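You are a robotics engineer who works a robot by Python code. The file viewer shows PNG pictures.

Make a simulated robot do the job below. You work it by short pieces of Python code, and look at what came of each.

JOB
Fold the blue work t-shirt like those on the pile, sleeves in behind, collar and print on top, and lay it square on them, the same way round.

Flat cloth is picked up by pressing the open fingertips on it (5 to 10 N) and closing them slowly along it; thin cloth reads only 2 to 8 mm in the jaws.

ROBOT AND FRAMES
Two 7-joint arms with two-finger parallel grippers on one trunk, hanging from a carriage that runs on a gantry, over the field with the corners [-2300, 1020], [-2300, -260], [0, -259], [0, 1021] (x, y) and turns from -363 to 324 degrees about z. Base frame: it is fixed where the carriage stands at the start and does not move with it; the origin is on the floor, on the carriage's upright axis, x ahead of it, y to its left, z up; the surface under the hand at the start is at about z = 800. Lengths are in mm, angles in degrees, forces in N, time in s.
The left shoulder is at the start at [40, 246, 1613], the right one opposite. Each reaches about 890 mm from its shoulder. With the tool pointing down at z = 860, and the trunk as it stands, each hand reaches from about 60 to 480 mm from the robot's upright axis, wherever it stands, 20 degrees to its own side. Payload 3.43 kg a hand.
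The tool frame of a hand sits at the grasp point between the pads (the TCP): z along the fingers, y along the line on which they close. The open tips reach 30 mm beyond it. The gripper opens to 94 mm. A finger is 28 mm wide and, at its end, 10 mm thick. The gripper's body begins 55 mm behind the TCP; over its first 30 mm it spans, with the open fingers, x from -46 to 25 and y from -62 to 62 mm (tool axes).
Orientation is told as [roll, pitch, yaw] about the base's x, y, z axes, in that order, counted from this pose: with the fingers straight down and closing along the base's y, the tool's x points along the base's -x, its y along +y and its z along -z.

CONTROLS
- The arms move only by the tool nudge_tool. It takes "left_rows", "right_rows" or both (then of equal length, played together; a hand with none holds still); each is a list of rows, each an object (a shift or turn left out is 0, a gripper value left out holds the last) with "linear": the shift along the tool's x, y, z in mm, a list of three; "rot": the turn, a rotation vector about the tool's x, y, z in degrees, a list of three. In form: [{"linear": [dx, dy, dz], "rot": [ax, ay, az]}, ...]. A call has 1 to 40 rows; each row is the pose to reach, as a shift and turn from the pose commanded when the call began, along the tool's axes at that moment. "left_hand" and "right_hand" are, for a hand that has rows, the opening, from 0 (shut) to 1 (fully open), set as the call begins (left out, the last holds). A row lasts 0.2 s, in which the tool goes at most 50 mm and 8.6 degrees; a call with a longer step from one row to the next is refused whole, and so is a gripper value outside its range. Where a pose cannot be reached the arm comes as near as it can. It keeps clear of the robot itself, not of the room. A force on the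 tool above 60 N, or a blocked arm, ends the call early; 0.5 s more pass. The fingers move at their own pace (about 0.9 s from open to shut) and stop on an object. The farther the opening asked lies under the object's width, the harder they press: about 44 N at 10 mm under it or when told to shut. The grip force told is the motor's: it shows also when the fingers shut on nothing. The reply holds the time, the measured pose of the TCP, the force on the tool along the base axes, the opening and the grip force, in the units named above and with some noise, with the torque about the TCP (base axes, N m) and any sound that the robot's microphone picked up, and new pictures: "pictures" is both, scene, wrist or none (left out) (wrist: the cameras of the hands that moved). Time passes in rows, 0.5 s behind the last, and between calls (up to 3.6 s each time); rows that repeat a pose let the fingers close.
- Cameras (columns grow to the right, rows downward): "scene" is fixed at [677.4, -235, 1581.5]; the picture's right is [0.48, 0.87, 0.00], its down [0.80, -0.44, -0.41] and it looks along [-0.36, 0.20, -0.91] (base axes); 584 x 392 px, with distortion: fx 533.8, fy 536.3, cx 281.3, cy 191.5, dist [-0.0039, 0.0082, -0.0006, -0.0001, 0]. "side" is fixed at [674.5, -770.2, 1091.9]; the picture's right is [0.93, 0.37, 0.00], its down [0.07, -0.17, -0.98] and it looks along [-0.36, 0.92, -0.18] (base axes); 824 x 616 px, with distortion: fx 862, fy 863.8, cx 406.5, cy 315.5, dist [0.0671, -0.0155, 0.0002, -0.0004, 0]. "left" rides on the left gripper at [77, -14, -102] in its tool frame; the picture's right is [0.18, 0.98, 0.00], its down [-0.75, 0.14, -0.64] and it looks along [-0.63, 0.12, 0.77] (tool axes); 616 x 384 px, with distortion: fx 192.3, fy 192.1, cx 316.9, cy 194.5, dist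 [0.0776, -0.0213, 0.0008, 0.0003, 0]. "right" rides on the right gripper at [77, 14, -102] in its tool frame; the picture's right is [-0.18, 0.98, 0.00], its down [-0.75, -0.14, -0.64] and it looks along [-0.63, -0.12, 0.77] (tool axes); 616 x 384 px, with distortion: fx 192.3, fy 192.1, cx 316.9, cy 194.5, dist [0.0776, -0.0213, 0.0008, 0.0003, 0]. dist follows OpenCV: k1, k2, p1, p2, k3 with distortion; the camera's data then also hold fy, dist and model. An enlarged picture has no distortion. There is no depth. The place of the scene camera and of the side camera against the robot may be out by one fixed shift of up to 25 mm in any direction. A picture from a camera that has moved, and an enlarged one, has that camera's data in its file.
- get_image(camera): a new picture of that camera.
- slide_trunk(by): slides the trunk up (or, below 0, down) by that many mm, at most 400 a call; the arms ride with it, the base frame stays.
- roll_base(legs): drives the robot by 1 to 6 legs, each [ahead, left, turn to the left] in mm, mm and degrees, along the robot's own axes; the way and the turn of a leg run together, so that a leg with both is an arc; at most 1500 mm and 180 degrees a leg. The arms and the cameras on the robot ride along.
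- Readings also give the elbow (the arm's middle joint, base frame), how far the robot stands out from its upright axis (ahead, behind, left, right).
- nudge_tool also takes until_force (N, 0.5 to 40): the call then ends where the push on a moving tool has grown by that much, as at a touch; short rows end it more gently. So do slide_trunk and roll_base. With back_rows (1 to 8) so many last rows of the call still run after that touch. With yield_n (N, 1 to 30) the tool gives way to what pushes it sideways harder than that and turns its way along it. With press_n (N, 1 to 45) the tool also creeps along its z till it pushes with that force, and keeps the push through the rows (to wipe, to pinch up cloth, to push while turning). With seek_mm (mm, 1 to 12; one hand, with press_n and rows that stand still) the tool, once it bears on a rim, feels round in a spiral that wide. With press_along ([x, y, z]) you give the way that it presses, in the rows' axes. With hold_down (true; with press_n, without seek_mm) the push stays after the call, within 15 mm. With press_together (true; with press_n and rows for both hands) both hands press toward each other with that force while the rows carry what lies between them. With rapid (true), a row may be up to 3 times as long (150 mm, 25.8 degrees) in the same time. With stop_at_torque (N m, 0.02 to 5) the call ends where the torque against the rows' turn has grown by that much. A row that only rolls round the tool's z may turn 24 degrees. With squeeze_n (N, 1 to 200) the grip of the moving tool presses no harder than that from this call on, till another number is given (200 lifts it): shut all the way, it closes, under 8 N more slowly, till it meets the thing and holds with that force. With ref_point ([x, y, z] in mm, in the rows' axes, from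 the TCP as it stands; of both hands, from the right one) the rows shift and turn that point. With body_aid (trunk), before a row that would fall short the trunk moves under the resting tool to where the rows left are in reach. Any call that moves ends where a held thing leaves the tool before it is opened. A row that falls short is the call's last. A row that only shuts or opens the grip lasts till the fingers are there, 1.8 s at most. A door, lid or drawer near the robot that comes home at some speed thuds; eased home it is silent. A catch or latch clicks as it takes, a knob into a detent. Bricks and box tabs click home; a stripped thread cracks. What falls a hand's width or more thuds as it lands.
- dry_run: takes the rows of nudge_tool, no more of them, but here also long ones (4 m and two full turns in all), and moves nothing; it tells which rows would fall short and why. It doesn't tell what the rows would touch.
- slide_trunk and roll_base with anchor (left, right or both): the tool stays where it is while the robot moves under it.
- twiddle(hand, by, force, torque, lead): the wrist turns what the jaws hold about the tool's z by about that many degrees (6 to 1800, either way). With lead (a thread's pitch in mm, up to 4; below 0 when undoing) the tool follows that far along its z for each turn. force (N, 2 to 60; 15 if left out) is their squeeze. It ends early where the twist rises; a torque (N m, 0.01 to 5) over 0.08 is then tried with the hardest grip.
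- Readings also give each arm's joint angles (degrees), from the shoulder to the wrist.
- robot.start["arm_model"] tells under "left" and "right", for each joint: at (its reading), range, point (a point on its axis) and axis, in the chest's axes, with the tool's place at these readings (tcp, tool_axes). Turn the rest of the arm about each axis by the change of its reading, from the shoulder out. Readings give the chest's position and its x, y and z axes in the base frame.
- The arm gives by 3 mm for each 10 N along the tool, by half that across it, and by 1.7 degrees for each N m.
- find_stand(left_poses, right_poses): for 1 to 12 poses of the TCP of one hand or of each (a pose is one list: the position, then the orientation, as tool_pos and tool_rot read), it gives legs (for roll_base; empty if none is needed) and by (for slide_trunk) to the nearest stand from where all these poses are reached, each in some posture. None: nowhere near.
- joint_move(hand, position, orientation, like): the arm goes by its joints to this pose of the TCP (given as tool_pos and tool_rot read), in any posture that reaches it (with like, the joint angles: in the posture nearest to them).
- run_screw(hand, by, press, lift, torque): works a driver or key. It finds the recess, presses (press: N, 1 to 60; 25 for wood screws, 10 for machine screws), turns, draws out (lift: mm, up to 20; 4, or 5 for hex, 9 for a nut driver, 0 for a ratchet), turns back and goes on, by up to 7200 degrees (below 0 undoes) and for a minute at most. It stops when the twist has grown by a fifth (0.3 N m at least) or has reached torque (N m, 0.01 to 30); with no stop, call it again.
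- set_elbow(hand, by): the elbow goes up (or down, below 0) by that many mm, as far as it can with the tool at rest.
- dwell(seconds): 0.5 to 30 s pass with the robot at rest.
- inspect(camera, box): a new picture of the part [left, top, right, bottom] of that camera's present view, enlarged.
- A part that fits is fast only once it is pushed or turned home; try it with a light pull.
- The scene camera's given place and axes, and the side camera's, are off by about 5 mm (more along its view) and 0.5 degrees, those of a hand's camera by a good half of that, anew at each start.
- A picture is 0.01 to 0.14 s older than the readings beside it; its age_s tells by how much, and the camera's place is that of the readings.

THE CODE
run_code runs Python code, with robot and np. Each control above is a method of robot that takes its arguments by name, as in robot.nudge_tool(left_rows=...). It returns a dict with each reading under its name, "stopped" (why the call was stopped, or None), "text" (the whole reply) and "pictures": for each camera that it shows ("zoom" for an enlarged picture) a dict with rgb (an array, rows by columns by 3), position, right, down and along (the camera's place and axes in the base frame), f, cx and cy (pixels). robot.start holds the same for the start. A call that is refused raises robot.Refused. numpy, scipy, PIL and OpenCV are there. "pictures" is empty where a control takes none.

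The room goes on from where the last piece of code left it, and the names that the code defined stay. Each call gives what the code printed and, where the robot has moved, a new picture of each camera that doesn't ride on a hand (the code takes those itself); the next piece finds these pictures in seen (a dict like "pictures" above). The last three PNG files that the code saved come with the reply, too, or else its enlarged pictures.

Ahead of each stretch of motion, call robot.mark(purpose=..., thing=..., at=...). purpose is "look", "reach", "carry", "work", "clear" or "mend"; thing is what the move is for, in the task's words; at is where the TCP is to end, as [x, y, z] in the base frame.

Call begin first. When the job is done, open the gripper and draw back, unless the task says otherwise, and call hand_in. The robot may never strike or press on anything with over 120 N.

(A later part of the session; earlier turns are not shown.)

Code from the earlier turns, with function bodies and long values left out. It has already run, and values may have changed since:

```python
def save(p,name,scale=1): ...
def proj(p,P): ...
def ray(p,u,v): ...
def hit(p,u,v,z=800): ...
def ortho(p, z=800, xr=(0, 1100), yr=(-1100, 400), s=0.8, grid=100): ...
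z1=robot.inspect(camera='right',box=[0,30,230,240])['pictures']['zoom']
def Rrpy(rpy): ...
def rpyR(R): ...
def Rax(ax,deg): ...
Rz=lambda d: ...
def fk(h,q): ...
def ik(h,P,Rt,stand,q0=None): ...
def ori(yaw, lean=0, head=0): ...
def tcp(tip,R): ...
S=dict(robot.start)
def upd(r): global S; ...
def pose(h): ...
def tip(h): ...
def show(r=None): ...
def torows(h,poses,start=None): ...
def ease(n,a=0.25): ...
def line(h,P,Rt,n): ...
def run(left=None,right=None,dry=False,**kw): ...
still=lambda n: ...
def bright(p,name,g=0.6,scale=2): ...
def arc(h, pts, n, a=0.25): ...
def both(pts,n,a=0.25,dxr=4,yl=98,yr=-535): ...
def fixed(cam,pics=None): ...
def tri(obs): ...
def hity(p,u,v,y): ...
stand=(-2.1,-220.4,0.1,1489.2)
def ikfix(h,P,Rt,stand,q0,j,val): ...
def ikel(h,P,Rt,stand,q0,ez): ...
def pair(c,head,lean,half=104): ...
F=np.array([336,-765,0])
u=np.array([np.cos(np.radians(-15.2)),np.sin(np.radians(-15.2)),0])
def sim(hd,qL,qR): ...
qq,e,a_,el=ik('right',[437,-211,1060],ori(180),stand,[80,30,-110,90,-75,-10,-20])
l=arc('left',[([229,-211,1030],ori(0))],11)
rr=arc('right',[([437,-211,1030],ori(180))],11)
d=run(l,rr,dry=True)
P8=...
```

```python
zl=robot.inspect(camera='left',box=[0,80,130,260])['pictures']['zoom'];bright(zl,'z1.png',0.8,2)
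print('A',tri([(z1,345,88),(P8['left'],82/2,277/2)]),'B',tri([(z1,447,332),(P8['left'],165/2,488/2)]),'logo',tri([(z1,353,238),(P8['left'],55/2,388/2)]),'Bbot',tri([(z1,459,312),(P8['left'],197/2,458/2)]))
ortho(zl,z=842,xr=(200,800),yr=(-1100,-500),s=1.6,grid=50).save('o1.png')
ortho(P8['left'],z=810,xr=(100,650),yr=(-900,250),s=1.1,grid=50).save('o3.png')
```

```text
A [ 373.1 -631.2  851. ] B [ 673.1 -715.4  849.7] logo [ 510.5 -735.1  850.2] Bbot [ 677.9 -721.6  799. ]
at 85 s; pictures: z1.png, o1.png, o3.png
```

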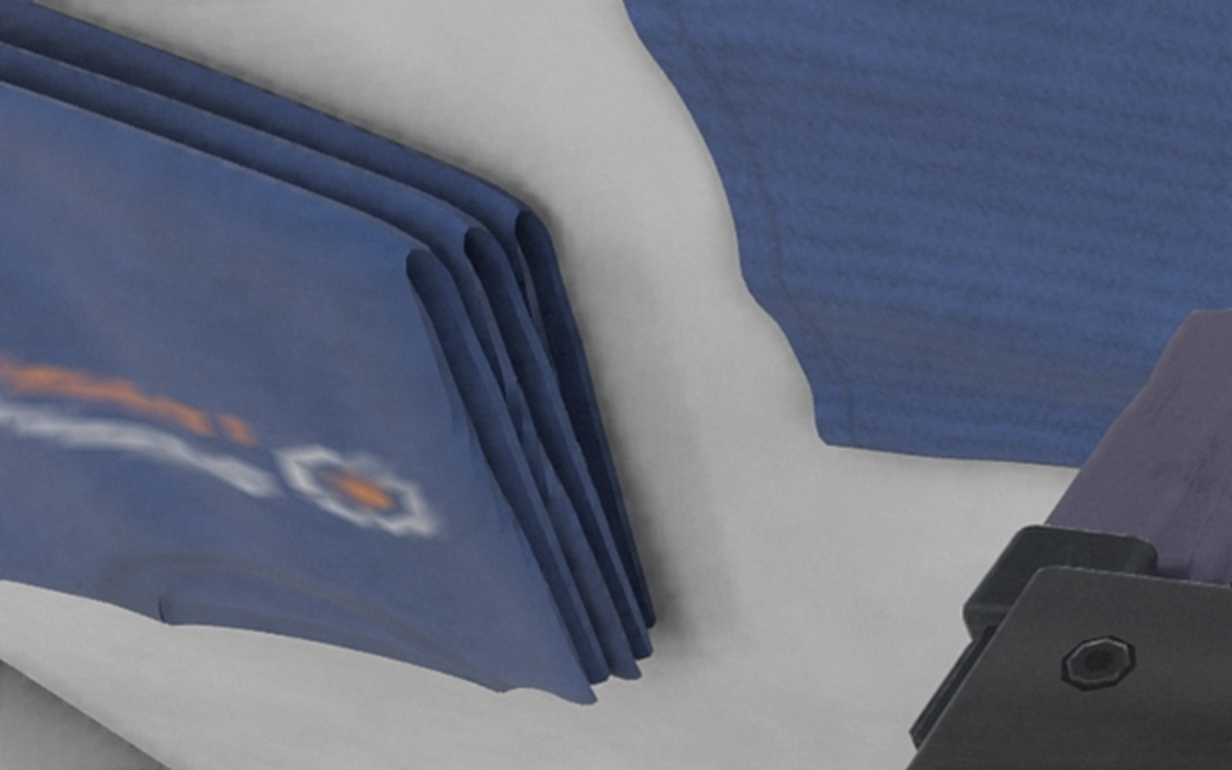

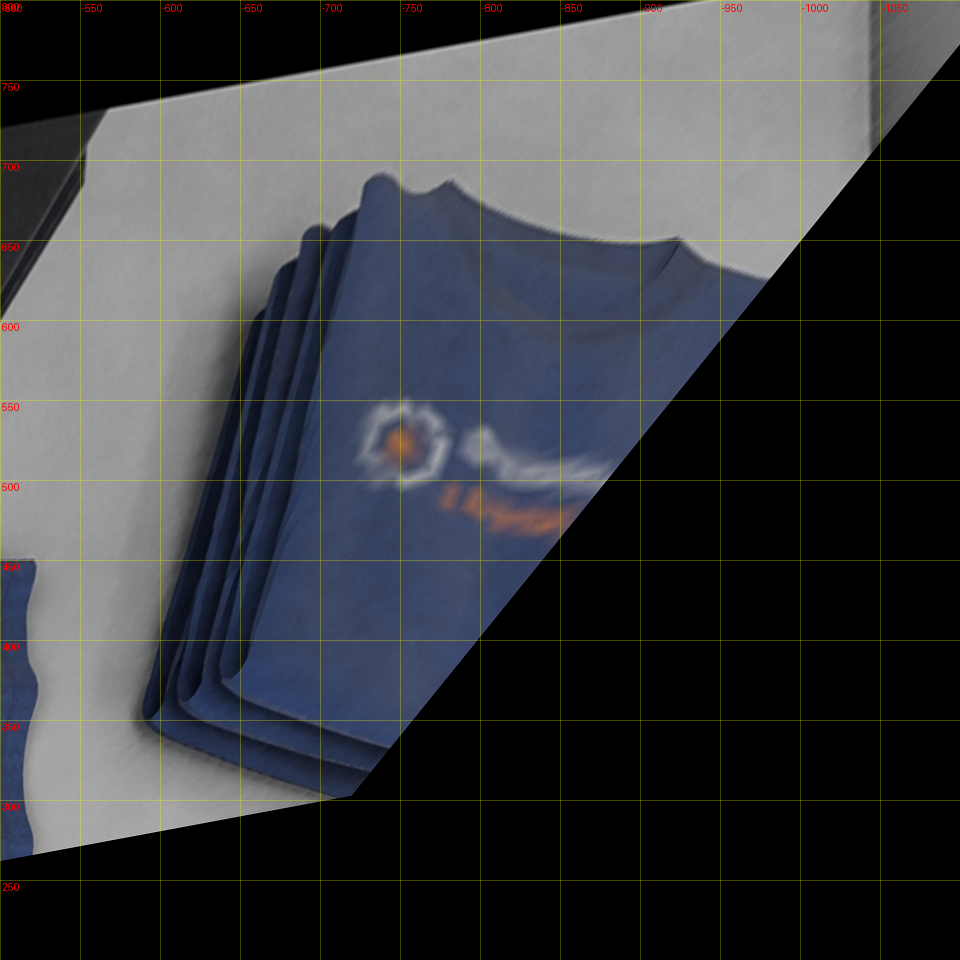

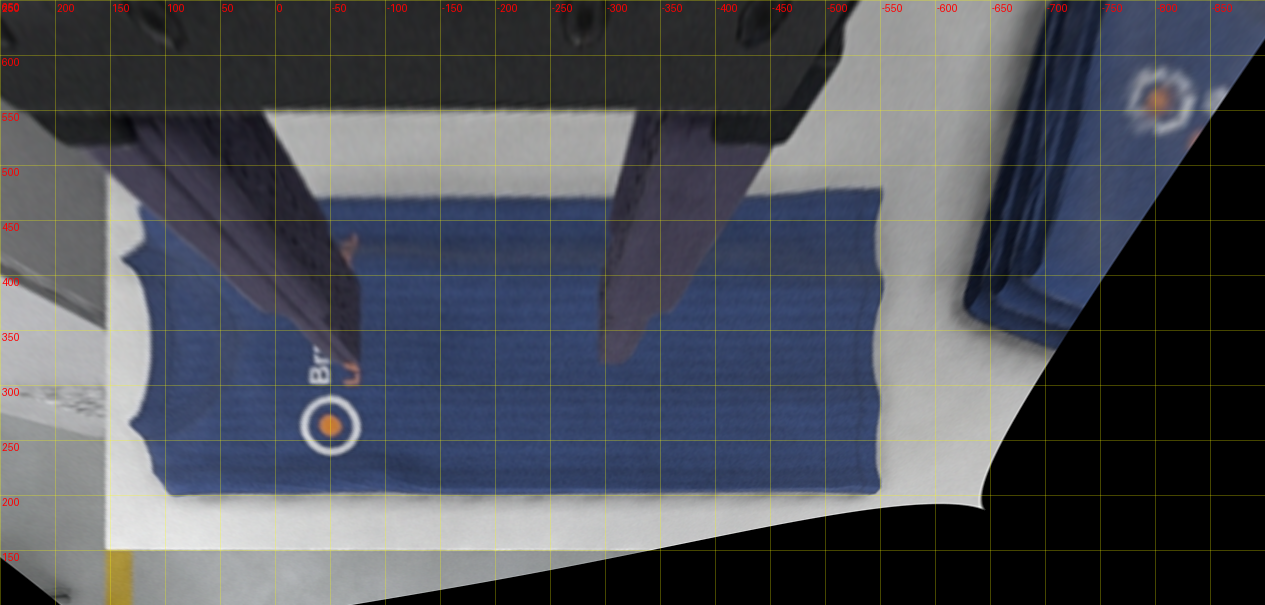

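```python
r=upd(robot.slide_trunk(by=-190));show()
l=line('left',[233,-211,841],ori(0),4);rr=line('right',[438,-211,841],ori(180),4)
r=run(l,rr);show()
r=upd(robot.nudge_tool(left_rows=still(7),right_rows=still(7),press_n=8));show()
if min(S['left_contact_force'][2],S['right_contact_force'][2])>5:
    r=upd(robot.nudge_tool(left_rows=still(8),right_rows=still(8),left_hand=0,right_hand=0,press_n=8,squeeze_n=7.5,pictures='wrist'));show()
    a=robot.inspect(camera='right',box=[230,90,400,200])['pictures']['zoom'];bright(a,'z1.png')
    a=robot.inspect(camera='left',box=[230,90,400,200])['pictures']['zoom'];bright(a,'z2.png',0.7)
```

```text
t 87.4 stopped None base [-0.0, -220.1, 0.4] chest [-2.0, -220.1, 1299.2]
  left tcp [229.1, -210.8, 871.2] tip [ 229.1 -210.8  841.2] rot [0.0, 0.0, 0.0] F [0.1, -1.0, 1.6] w 80.3 gF 0.0 q [ -20.   -6.  -31.  122.  -42. -114.   68.] el [-53.0, -29.0, 976.0]
  right tcp [436.8, -211.2, 870.8] tip [ 436.9 -211.2  840.8] rot [0.0, 0.1, 179.9] F [1.3, 0.8, -0.6] w 80.1 gF 0.0 q [  91.    2. -122.   87.  -58.    2.   -4.] el [378.0, -448.0, 1287.0]
t 88.7 stopped None base [-0.0, -220.1, 0.4] chest [-2.1, -220.3, 1299.2]
  left tcp [232.6, -211.7, 840.3] tip [ 232.6 -211.6  810.3] rot [0.1, 0.0, -0.1] F [-1.0, -0.8, 2.0] w 80.3 gF 0.1 q [ -18.   -3.  -31.  118.  -43. -108.   70.] el [-43.0, -11.0, 970.0]
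  right tcp [437.9, -210.8, 839.9] tip [ 438.  -210.8  809.9] rot [0.0, 0.1, 179.9] F [0.0, 0.0, -0.2] w 80.1 gF 0.1 q [  87.    0. -124.   83.  -56.    1.   -6.] el [376.0, -440.0, 1265.0]
t 90.4 stopped None base [-0.0, -220.1, 0.4] chest [-1.9, -220.3, 1299.3]
  left tcp [233.1, -211.6, 834.8] tip [ 233.2 -211.7  804.8] rot [-0.1, -0.1, 0.0] F [-0.1, -0.3, 6.4] w 80.3 gF 0.1 q [ -18.   -3.  -32.  117.  -43. -107.   71.] el [-41.0, -7.0, 970.0]
  right tcp [438.2, -210.8, 834.8] tip [ 438.2 -210.8  804.8] rot [0.0, 0.0, 179.9] F [-1.5, -0.9, 7.3] w 80.0 gF 0.0 q [  87.   -0. -124.   82.  -56.    1.   -6.] el [376.0, -439.0, 1262.0]
t 97.0 stopped None base [-0.0, -220.1, 0.4] chest [-1.4, -220.0, 1299.2]
  left tcp [234.2, -211.4, 834.6] tip [ 234.2 -211.4  804.6] rot [0.0, 0.0, 0.2] F [-0.8, -0.2, 6.3] w 15.1 gF 5.0 q [ -18.   -3.  -32.  117.  -42. -107.   71.] el [-40.0, -6.0, 969.0]
  right tcp [439.3, -210.2, 834.8] tip [ 439.5 -210.   804.8] rot [-0.3, 0.3, 179.8] F [0.6, 0.8, 10.3] w 14.6 gF 6.7 q [  86.    0. -124.   82.  -56.    1.   -6.] el [376.0, -440.0, 1261.0]
at 97 s; pictures: scene, side, z1.png, z2.png
```

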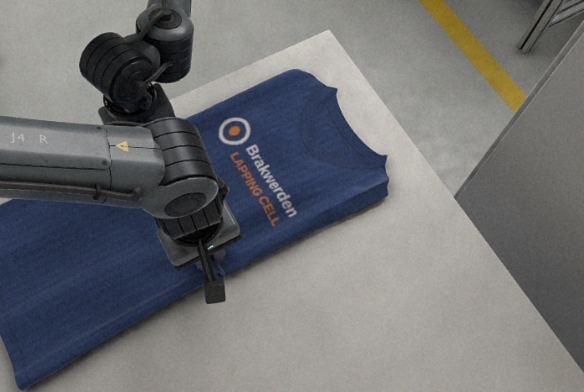

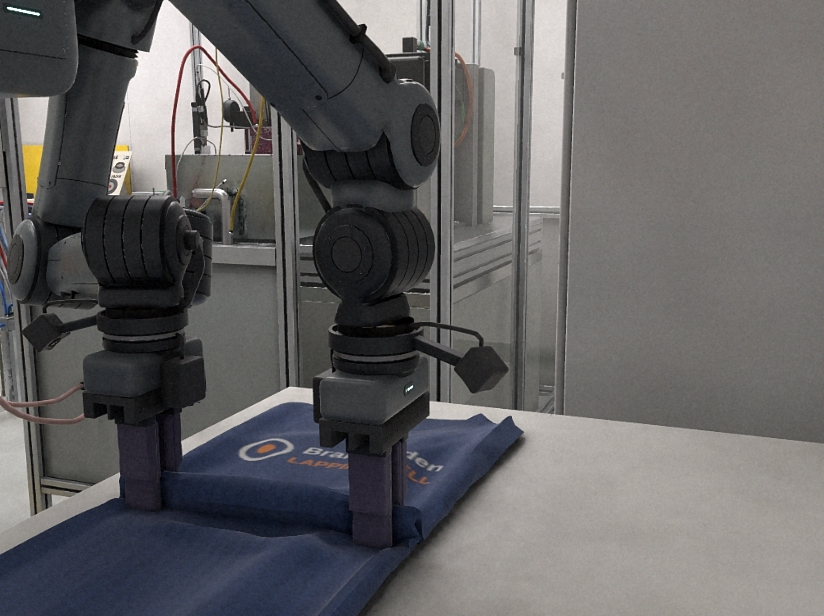

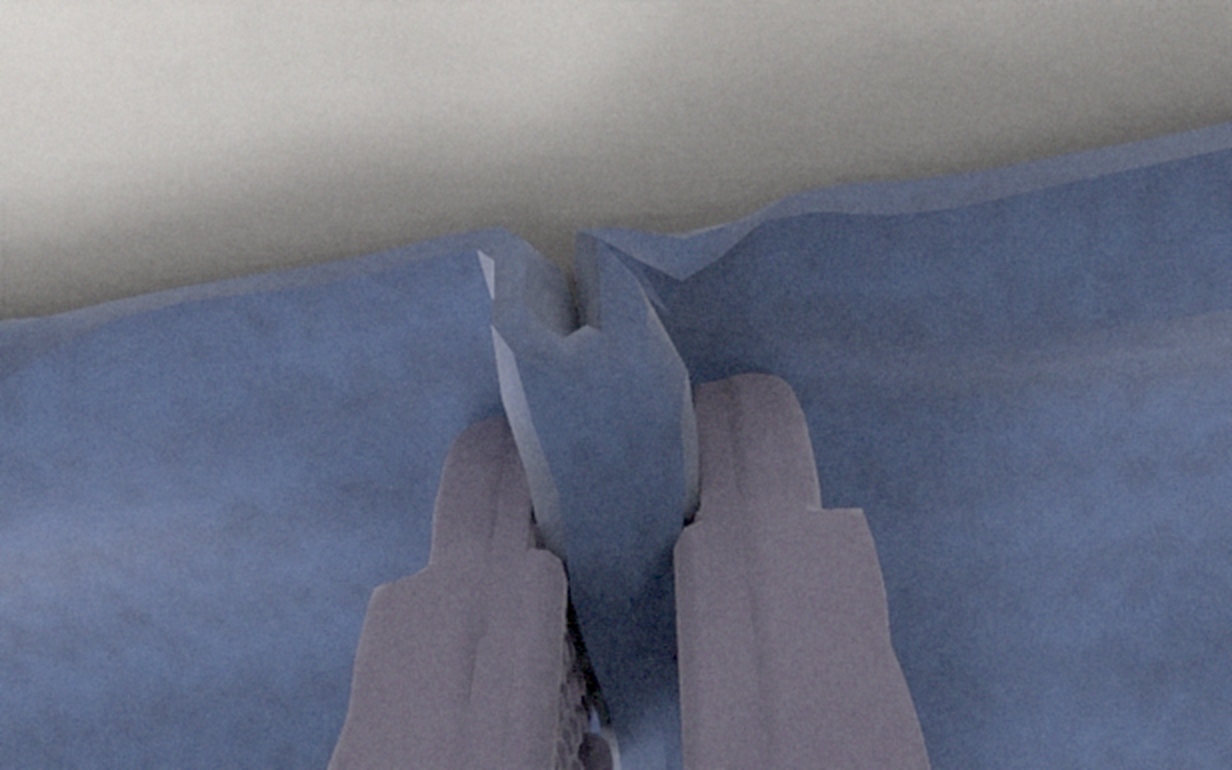

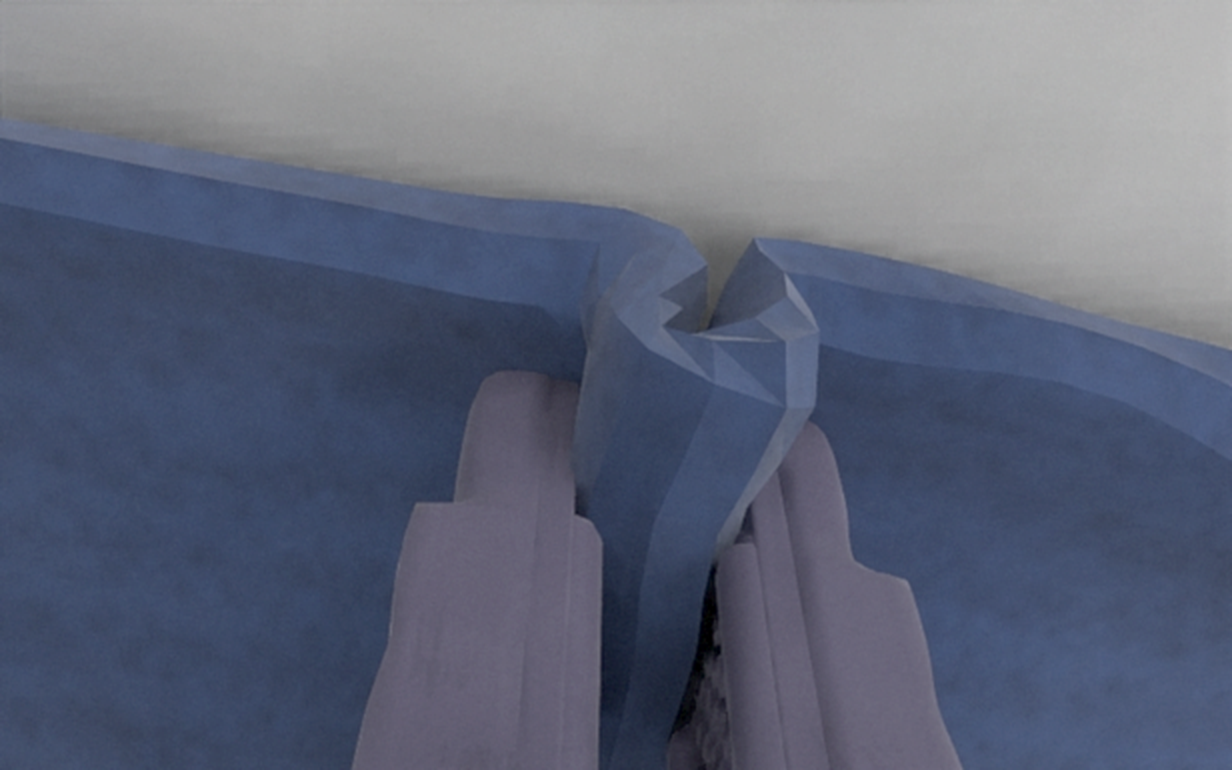

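```python
robot.mark(purpose='work',thing='blue t-shirt: fold it in half, hem behind',at=[234,-211,1160])
r=upd(robot.nudge_tool(left_rows=still(3),right_rows=still(3),left_hand=0,right_hand=0,squeeze_n=35));show()
r=upd(robot.slide_trunk(by=326));show()
P9={}
for h in('left','right'):P9[h]=robot.get_image(camera=h)['pictures'][h]
bright(P9['left'],'l.png',0.8);bright(P9['right'],'r.png',0.7)
```

```text
t 97.9 stopped None base [-0.0, -220.1, 0.4] chest [-1.3, -220.0, 1299.2]
  left tcp [234.3, -211.1, 834.5] tip [ 234.3 -211.   804.5] rot [0.2, 0.0, 0.1] F [-1.2, 0.5, 7.2] w 9.4 gF 24.7 q [ -18.   -2.  -32.  117.  -42. -107.   71.] el [-40.0, -6.0, 969.0]
  right tcp [439.4, -209.8, 835.0] tip [ 439.5 -209.7  805. ] rot [-0.1, 0.2, 179.8] F [0.8, 0.6, 9.3] w 8.5 gF 27.3 q [  86.    0. -124.   82.  -56.    1.   -6.] el [376.0, -439.0, 1261.0]
t 102.7 stopped None base [-0.0, -220.1, 0.4] chest [-2.1, -220.2, 1624.9]
  left tcp [232.4, -210.7, 1156.1] tip [ 232.3 -210.8 1126.1] rot [-0.2, 0.2, 0.2] F [0.1, -0.9, -1.6] w 8.7 gF 32.2 q [ -18.   -2.  -32.  116.  -42. -106.   71.] el [-41.0, -4.0, 1295.0]
  right tcp [437.7, -211.4, 1156.1] tip [ 437.6 -211.3 1126.1] rot [-0.1, -0.1, 180.0] F [0.9, -2.0, -1.6] w 7.9 gF 32.3 q [  86.    0. -124.   81.  -56.    1.   -7.] el [375.0, -440.0, 1584.0]
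at 104 s; pictures: scene, side, l.png, r.png
```

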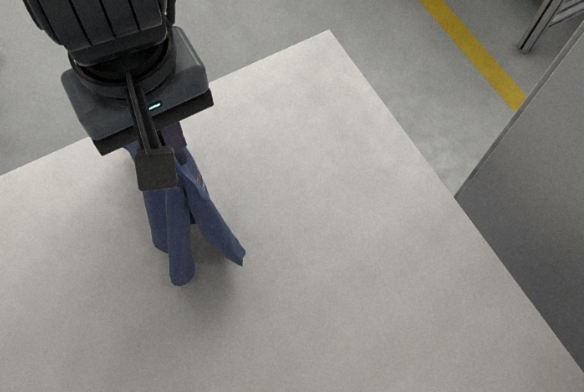

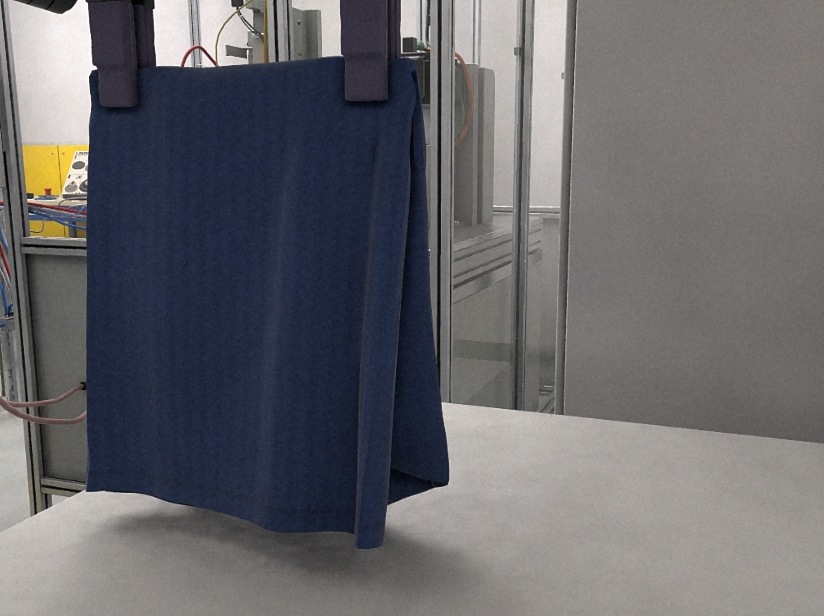

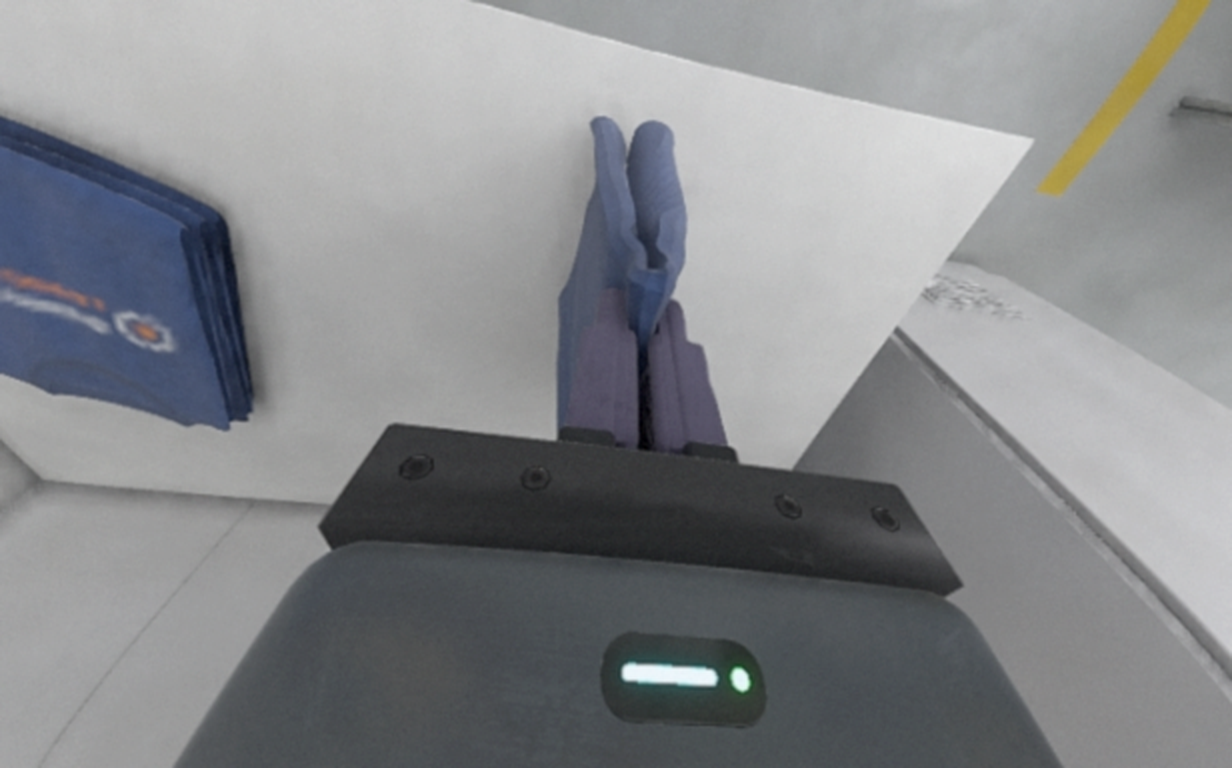

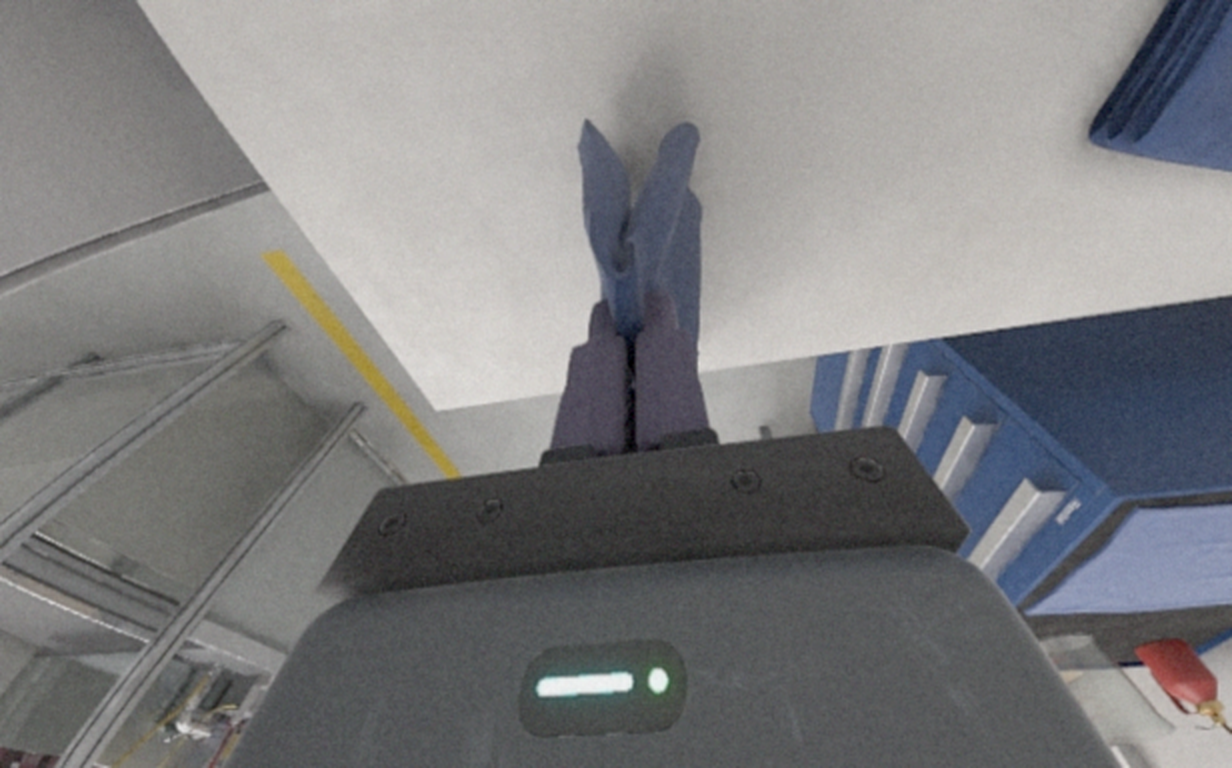

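```python
sc=fixed('scene');sd=fixed('side')
print('hem far',tri([(sc,181,285),(sd,370,548)]),tri([(sd,370,548),(P9['right'],688/2,124/2)]))
print('hem near',tri([(sd,87,491),(P9['left'],600/2,118/2)]))
print('shoulder far',tri([(sc,243,265),(sd,448,485)]),tri([(sd,448,485),(P9['right'],587/2,120/2)]))
print('fingertip check',tri([(sd,366,101),(P9['right'],655/2,300/2)]))
a=robot.inspect(camera='side',box=[280,380,520,580])['pictures']['zoom'];bright(a,'z1.png',0.55,1.3)
a=robot.inspect(camera='scene',box=[110,150,290,310])['pictures']['zoom'];bright(a,'z2.png',0.6,2)
print('A',tri([(z1,345,88),(P9['left'],185/2,229/2)]),'B',tri([(z1,447,332),(P9['left'],228/2,430/2)]),'c2',tri([(z1,318,337),(P9['left'],53/2,394/2)]),'logo',tri([(z1,353,238),(P9['left'],146/2,331/2)]))
```

```text
hem far [ 456.  -266.5  820.3] [ 457.2 -266.2  820.6]
hem near [ 198.7 -251.7  822.1]
shoulder far [ 480.5 -175.   837.8] [ 481.6 -176.5  838.3]
fingertip check [ 441.5 -223.6 1127.4]
A [ 373.5 -634.7  846.5] B [ 674.4 -715.5  849.3] c2 [ 665.9 -941.5  827.4] logo [ 512.  -737.6  847.3]
at 104 s; pictures: z1.png, z2.png
```

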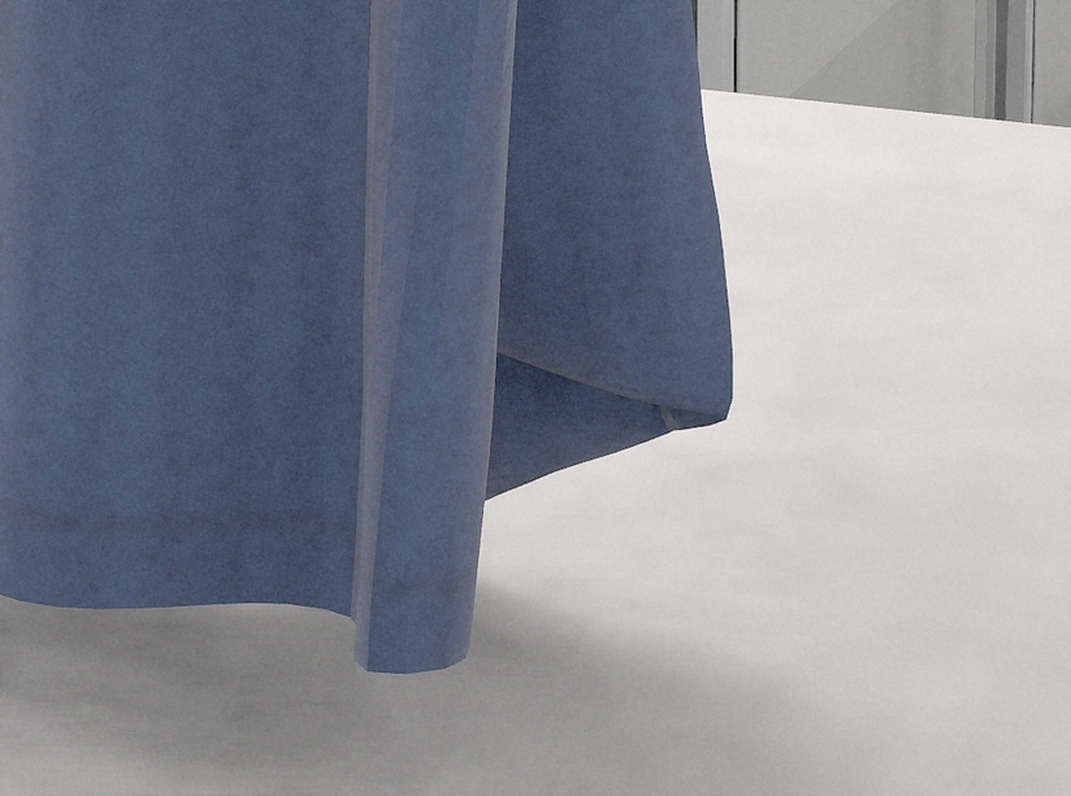

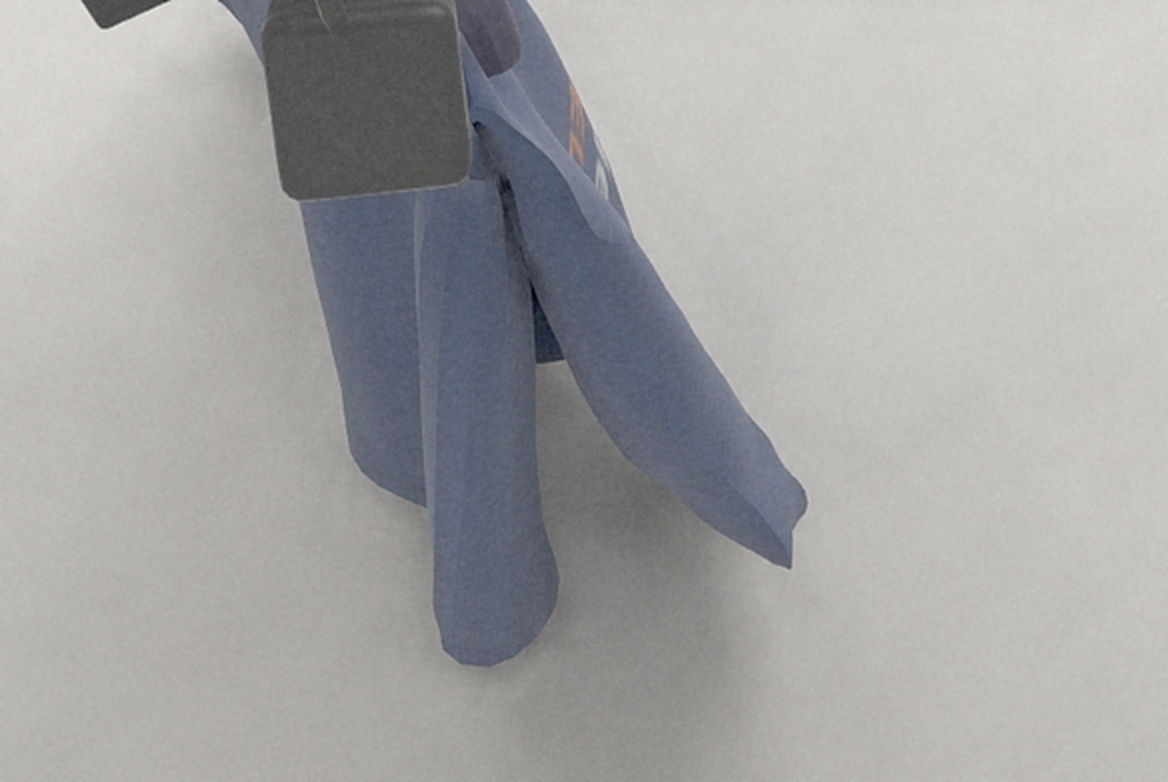

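```python
HD=-15.5;u=np.array([np.cos(np.radians(HD)),np.sin(np.radians(HD)),0]);n=np.array([-u[1],u[0],0])
F=np.array([336.5,-757.5,0])
def pair(c,head,lean,half=103.5,toe=(0,0)):
    u_=np.array([np.cos(np.radians(head)),np.sin(np.radians(head)),0]);n_=np.array([-u_[1],u_[0],0]);o={}
    for h,s,yaw,t in(('left',1,head-90,toe[0]),('right',-1,head+90,toe[1])):
        R=Rz(t)@ori(yaw,lean,head);o[h]=(tcp(np.array(c,float)+n_*half*s,R),R)
    return o
q0=dict(left=[83,-16,-92,25,1,-60,4],right=[78,25,-76,42,-4,2,-14])
for toe in((0,0),(-10,-5)):
 for cz in(1230,):
  for hd in(-33,-36,-39,-42,-45):
    s=''
    for d in(350,365,380,395):
        o=pair(F+u*d+[0,0,1185],HD,88,toe=toe)
        res=[ik(h,*o[h],(0,-259,hd,cz),q0[h]) for h in('left','right')]
        s+=f' | d{d} L e{res[0][1]:.0f} j4 {res[0][0][3]:.0f} R e{res[1][1]:.0f} j4 {res[1][0][3]:.0f}'
    print(toe,cz,hd,s)
```

```text
(0, 0) 1230 -33  | d350 L e0 j4 23 R e0 j4 44 | d365 L e5 j4 14 R e0 j4 35 | d380 L e14 j4 13 R e0 j4 21 | d395 L e23 j4 11 R e10 j4 10
(0, 0) 1230 -36  | d350 L e0 j4 35 R e0 j4 36 | d365 L e0 j4 26 R e0 j4 23 | d380 L e3 j4 10 R e9 j4 10 | d395 L e12 j4 10 R e23 j4 10
(0, 0) 1230 -39  | d350 L e0 j4 44 R e0 j4 24 | d365 L e0 j4 37 R e8 j4 10 | d380 L e0 j4 29 R e22 j4 10 | d395 L e1 j4 10 R e35 j4 10
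(0, 0) 1230 -42  | d350 L e0 j4 50 R e7 j4 10 | d365 L e0 j4 45 R e21 j4 10 | d380 L e0 j4 39 R e34 j4 10 | d395 L e0 j4 31 R e48 j4 10
(0, 0) 1230 -45  | d350 L e0 j4 56 R e20 j4 10 | d365 L e0 j4 51 R e33 j4 10 | d380 L e0 j4 46 R e47 j4 10 | d395 L e0 j4 40 R e60 j4 10
(-10, -5) 1230 -33  | d350 L e0 j4 44 R e0 j4 48 | d365 L e0 j4 37 R e0 j4 40 | d380 L e0 j4 28 R e0 j4 28 | d395 L e3 j4 10 R e5 j4 10
(-10, -5) 1230 -36  | d350 L e0 j4 50 R e0 j4 40 | d365 L e0 j4 45 R e0 j4 30 | d380 L e0 j4 38 R e4 j4 10 | d395 L e0 j4 29 R e18 j4 10
(-10, -5) 1230 -39  | d350 L e0 j4 56 R e0 j4 31 | d365 L e0 j4 51 R e3 j4 10 | d380 L e0 j4 46 R e17 j4 10 | d395 L e0 j4 39 R e31 j4 10
(-10, -5) 1230 -42  | d350 L e0 j4 61 R e2 j4 10 | d365 L e0 j4 57 R e16 j4 10 | d380 L e0 j4 52 R e29 j4 10 | d395 L e0 j4 47 R e43 j4 10
(-10, -5) 1230 -45  | d350 L e0 j4 66 R e14 j4 10 | d365 L e0 j4 62 R e28 j4 10 | d380 L e0 j4 58 R e42 j4 10 | d395 L e0 j4 53 R e56 j4 10
at 104 s; pictures: none, as the robot has not moved
```

```python
robot.mark(purpose='carry',thing='folded blue t-shirt onto the pile',at=(F+u*8+[0,0,893]).tolist())
BH=-35.
def pairpath(keys,n,a=0.25,half=103.5):
    # keys: (centre xyz, head, lean, toeL, toeR), first one is the present state
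    from scipy.interpolate import PchipInterpolator
    K=np.array([list(k[0])+list(k[1:]) for k in keys],float)
    d=np.r_[0,np.cumsum(np.maximum(np.linalg.norm(np.diff(K[:,:3],axis=0),axis=1),1))];d/=d[-1]
    f=PchipInterpolator(d,K);l=[];rr=[]
    for s in ease(n,a):
        k=f(min(s,1));o=pair(k[:3],k[3],k[4],half,(k[5],k[6]));l.append(o['left']);rr.append(o['right'])
    return l,rr
c0=(tip('left')+tip('right'))/2
c1=np.array([-2,-220,0])+Rz(-BH)@(F+u*150+[0,0,1200]-np.array([0,-259,0]));print(c0,c1)
cm=c0+(c1-c0)*0.45;cm[2]=1165
l,rr=pairpath([(c0,90,0,0,0),(cm,55,33,0,0),(c1,HD-BH,70,0,0)],26)
d=run(l,rr,dry=True)
if 'every row' in d['text']:
    r=run(l,rr,pictures='wrist');show()
    P10=r['pictures']
    bright(P10['left'],'l.png',0.8);bright(P10['right'],'r.png',0.7)
```

```text
[ 335.  -211.1 1126.1] [ 701.  -385.3 1200. ]
left hand would fall short: row 8, 9, 10, 11, 12 (row 8: joint 6 at its end (1 is at the shoulder); short by 16.0 mm and 4.0 degrees; the last pose is in reach with the trunk moved by -50.0 mm; with body_aid the robot looks for a place from which the rows are in reach)
at 104 s; pictures: scene, side
```

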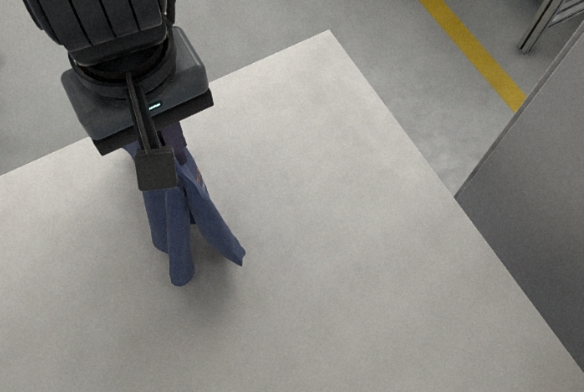

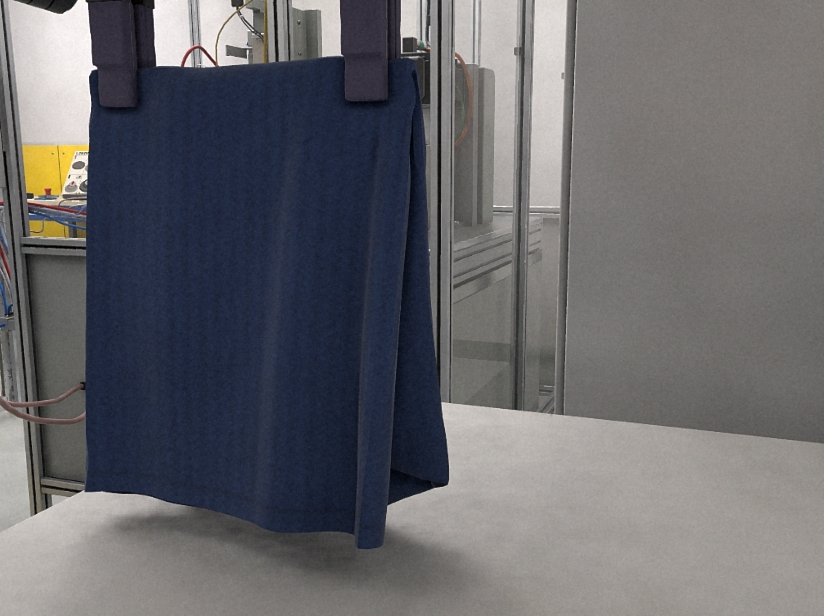

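```python
def variant(f,z,hd,le):
    cm=c0+(c1-c0)*f;cm[2]=z
    return pairpath([(c0,90,0,0,0),(cm,hd,le,0,0),(c1,HD-BH,70,0,0)],28)
for v in[(0.45,1145,40,18),(0.5,1145,35,22),(0.4,1138,35,10),(0.5,1150,45,10)]:
    print(v);l,rr=variant(*v);d=run(l,rr,dry=True)
```

```text
(0.45, 1145, 40, 18)
every row is in reach
(0.5, 1145, 35, 22)
every row is in reach
(0.4, 1138, 35, 10)
left hand would fall short: row 8, 9, 10, 11, 12, 13, 14, 15, 16 (row 8: the arm would meet the robot's body; short by 6.0 mm and 2.0 degrees; the last pose is in reach with the trunk moved by -50.0 mm; with body_aid the robot looks for a place from which the rows are in reach)
(0.5, 1150, 45, 10)
every row is in reach
at 104 s; pictures: scene, side
```

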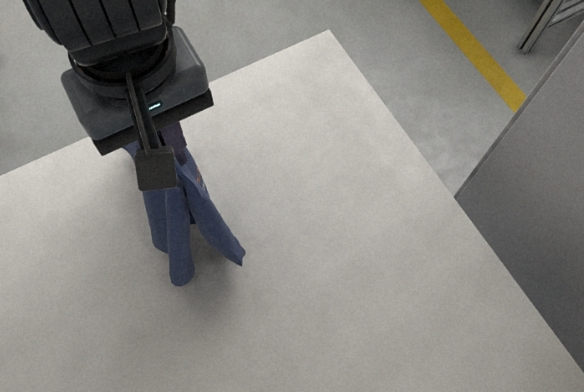

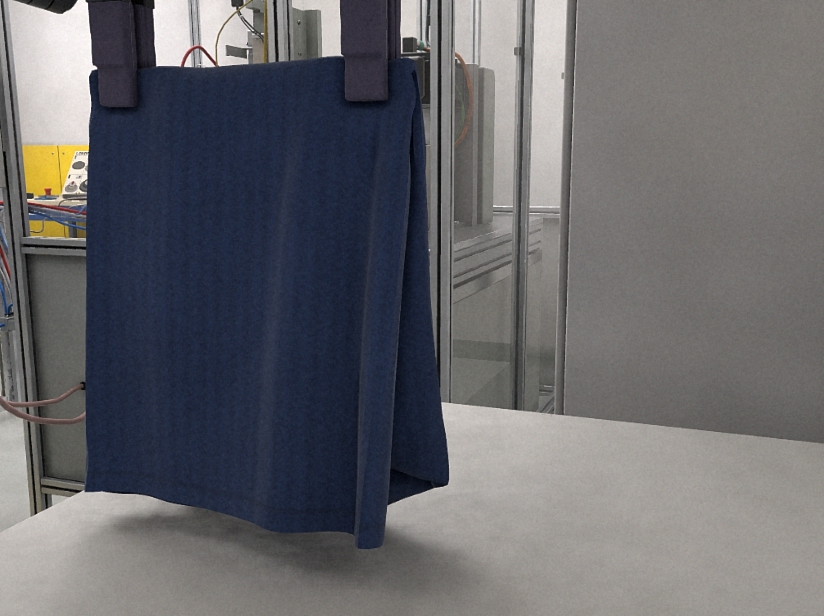

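```python
l,rr=variant(0.45,1145,40,18)
r=run(l,rr,pictures='wrist');show()
P10=r['pictures']
bright(P10['left'],'l.png',0.8);bright(P10['right'],'r.png',0.7)
```

```text
t 109.9 stopped None base [-0.0, -220.1, 0.4] chest [-2.2, -220.3, 1625.7]
  left tcp [639.6, -299.6, 1211.4] tip [ 666.2 -290.2 1201.1] rot [69.9, 0.3, -70.7] F [-1.9, -1.2, -1.7] w 7.5 gF 33.7 q [  62.  -18. -111.   38.  -22.  -73.   46.] el [310.0, -104.0, 1470.0]
  right tcp [709.3, -491.9, 1211.6] tip [ 735.9 -482.5 1201.4] rot [-70.1, 0.0, 109.5] F [-0.6, 1.0, -0.7] w 7.3 gF 34.8 q [  64.   41. -112.   66.   23.   -9.    0.] el [283.0, -665.0, 1497.0]
at 110 s; pictures: scene, side, l.png, r.png
```

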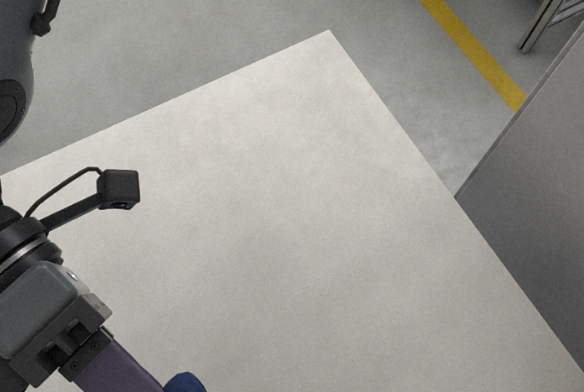

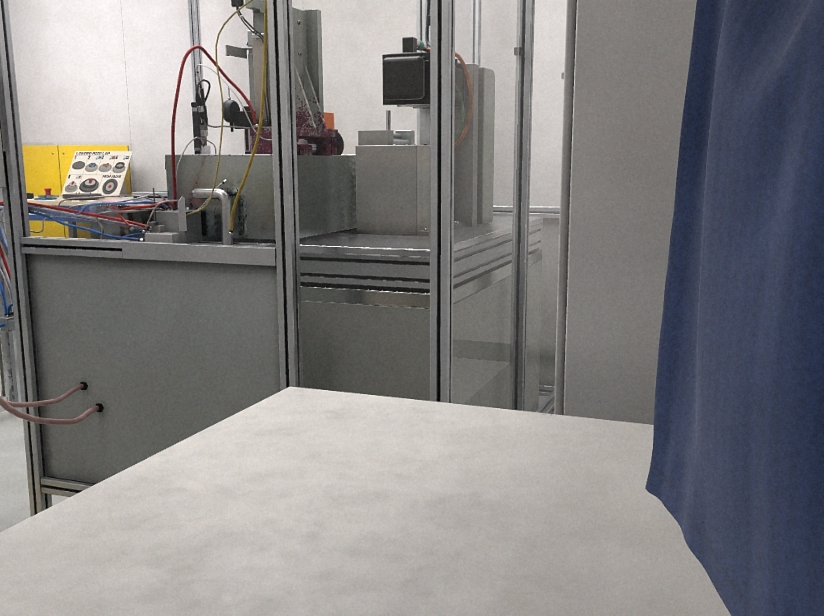

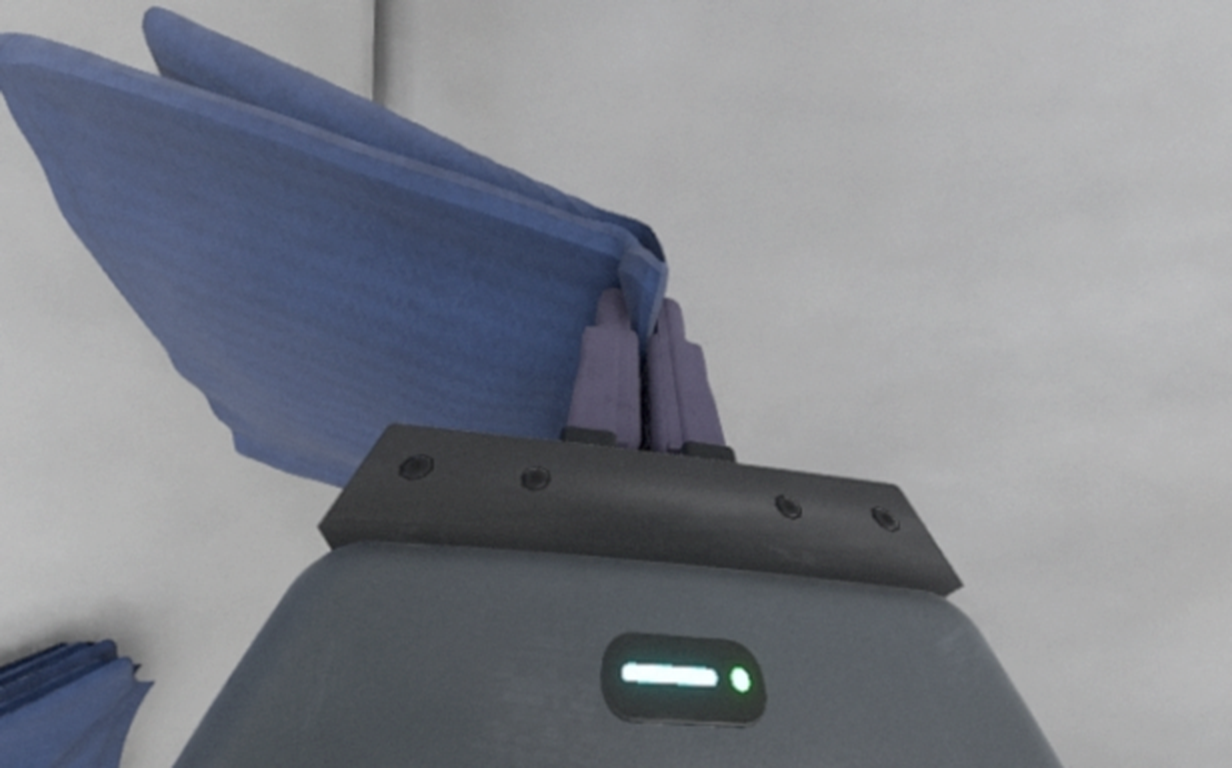

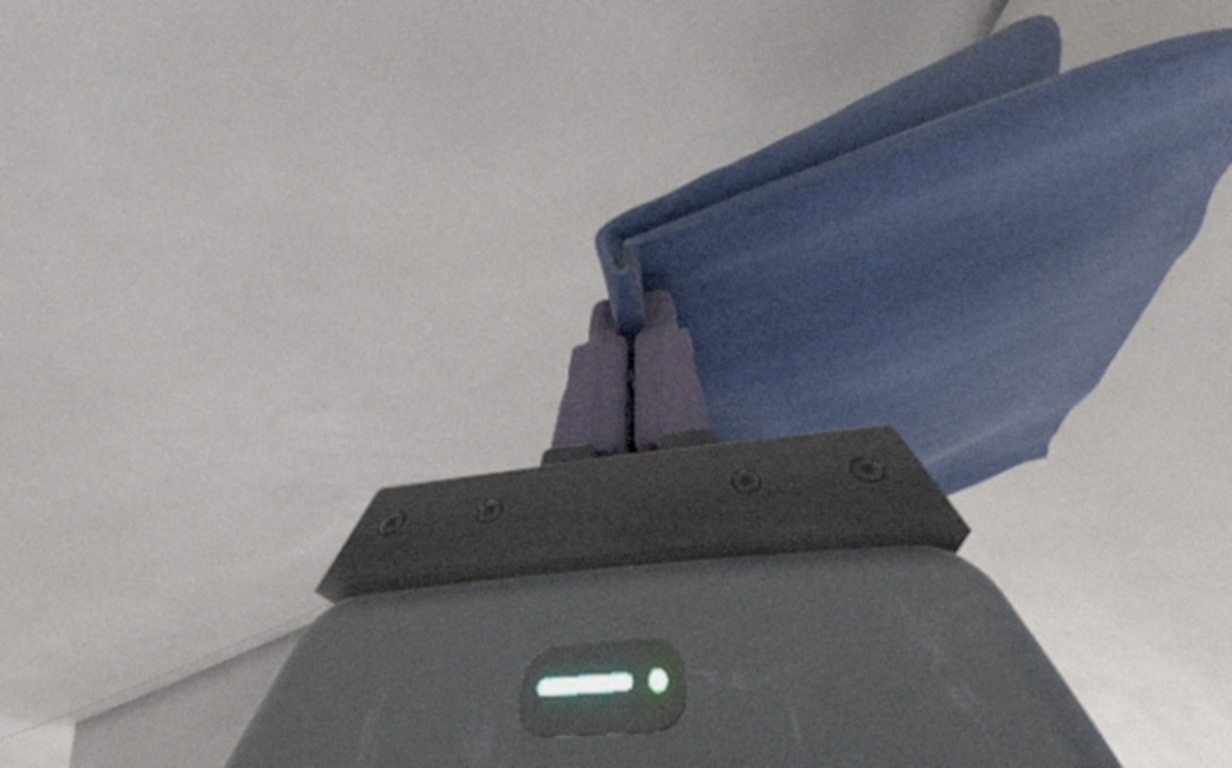

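```python
def rel(P):
    c=(tip('left')+tip('right'))/2;nn=tip('left')-tip('right');nn[2]=0;nn/=np.linalg.norm(nn);uu=np.array([nn[1],-nn[0],0]);d=P-c
    return np.array([d@uu,d@nn,d[2]])
sd=fixed('side')
print('hem left',rel(tri([(P10['left'],2/2,45/2),(P10['right'],1046/2,456/2)])),rel(tri([(sd,646,488),(P10['right'],1046/2,456/2)])))
print('hem right',rel(tri([(P10['left'],237/2,452/2),(P10['right'],1260/2,35/2)])))
for h,px,lat in(('left',(150,12),138),('right',(1050,20),-140),('left',(237,452),-125)):
    d=ray(P10[h],px[0]/2,px[1]/2);o=np.array(P10[h]['position']);a=rel(o);b=rel(o+d)-a
    print(h,a+b*(lat-a[1])/b[1], [ (a+b*(zz-a[2])/b[2]).round() for zz in(-280,-300)])
```

```text
hem left [ -10.   135.9 -310.3] [ -16.6  132.4 -308.2]
hem right [  -6.4 -136.7 -310.5]
left [ 116.5  138.  -405.8] [array([  46.,  150., -280.]), array([  58.,  148., -300.])]
right [ 137.7 -140.  -371.7] [array([  77., -149., -280.]), array([  90., -147., -300.])]
left [ -16.5 -125.  -300.4] [array([ -23., -106., -280.]), array([ -17., -125., -300.])]
at 110 s; pictures: none, as the robot has not moved
```

```python
r=upd(robot.slide_trunk(by=-365,anchor='both'));show()
r=upd(robot.roll_base(legs=[[1,-38,0],[0,0,-35]]));show()
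P11={}
for h in('left','right'):P11[h]=robot.get_image(camera=h)['pictures'][h]
bright(P11['left'],'l.png',0.8);bright(P11['right'],'r.png',0.7)
c=(tip('left')+tip('right'))/2;print('d',(c-F)@u,'lat',(c-F)@n,c[2],np.linalg.norm(tip('left')-tip('right')))
```

```text
t 116.9 stopped None base [-0.0, -220.1, 0.4] chest [-2.2, -220.2, 1261.4]
  left tcp [639.5, -300.1, 1211.7] tip [ 666.1 -290.8 1201.5] rot [70.1, 0.1, -70.8] F [-0.1, -1.0, -1.5] w 7.5 gF 33.1 q [  74.   -9.  -56.   72.  -54. -103.   28.] el [359.0, -54.0, 1187.0]
  right tcp [708.9, -491.7, 1211.9] tip [ 735.5 -482.3 1201.6] rot [-70.0, 0.0, 109.5] F [0.8, 0.8, -0.8] w 7.2 gF 34.4 q [ 104.   59. -102.   97.  -23.  -14.   13.] el [237.0, -739.0, 1305.0]
t 119.6 stopped None base [-1.9, -256.6, -34.8] chest [-1.1, -256.5, 1261.4]
  left tcp [477.2, -692.0, 1211.5] tip [ 504.3 -699.7 1201.3] rot [70.2, 0.0, -105.9] F [-0.8, 0.0, -0.5] w 7.5 gF 33.2 q [  74.   -9.  -57.   72.  -53. -103.   28.] el [391.0, -329.0, 1188.0]
  right tcp [422.4, -888.8, 1211.5] tip [ 449.5 -896.5 1201.3] rot [-70.1, 0.2, 74.3] F [0.5, 0.6, -2.2] w 7.2 gF 35.1 q [ 104.   59. -102.   97.  -22.  -14.   13.] el [-105.0, -818.0, 1304.0]
d 146.18851429254434 lat -1.5909172622785002 1201.3132690487555 204.22432841004294
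at 121 s; pictures: scene, side, l.png, r.png
```

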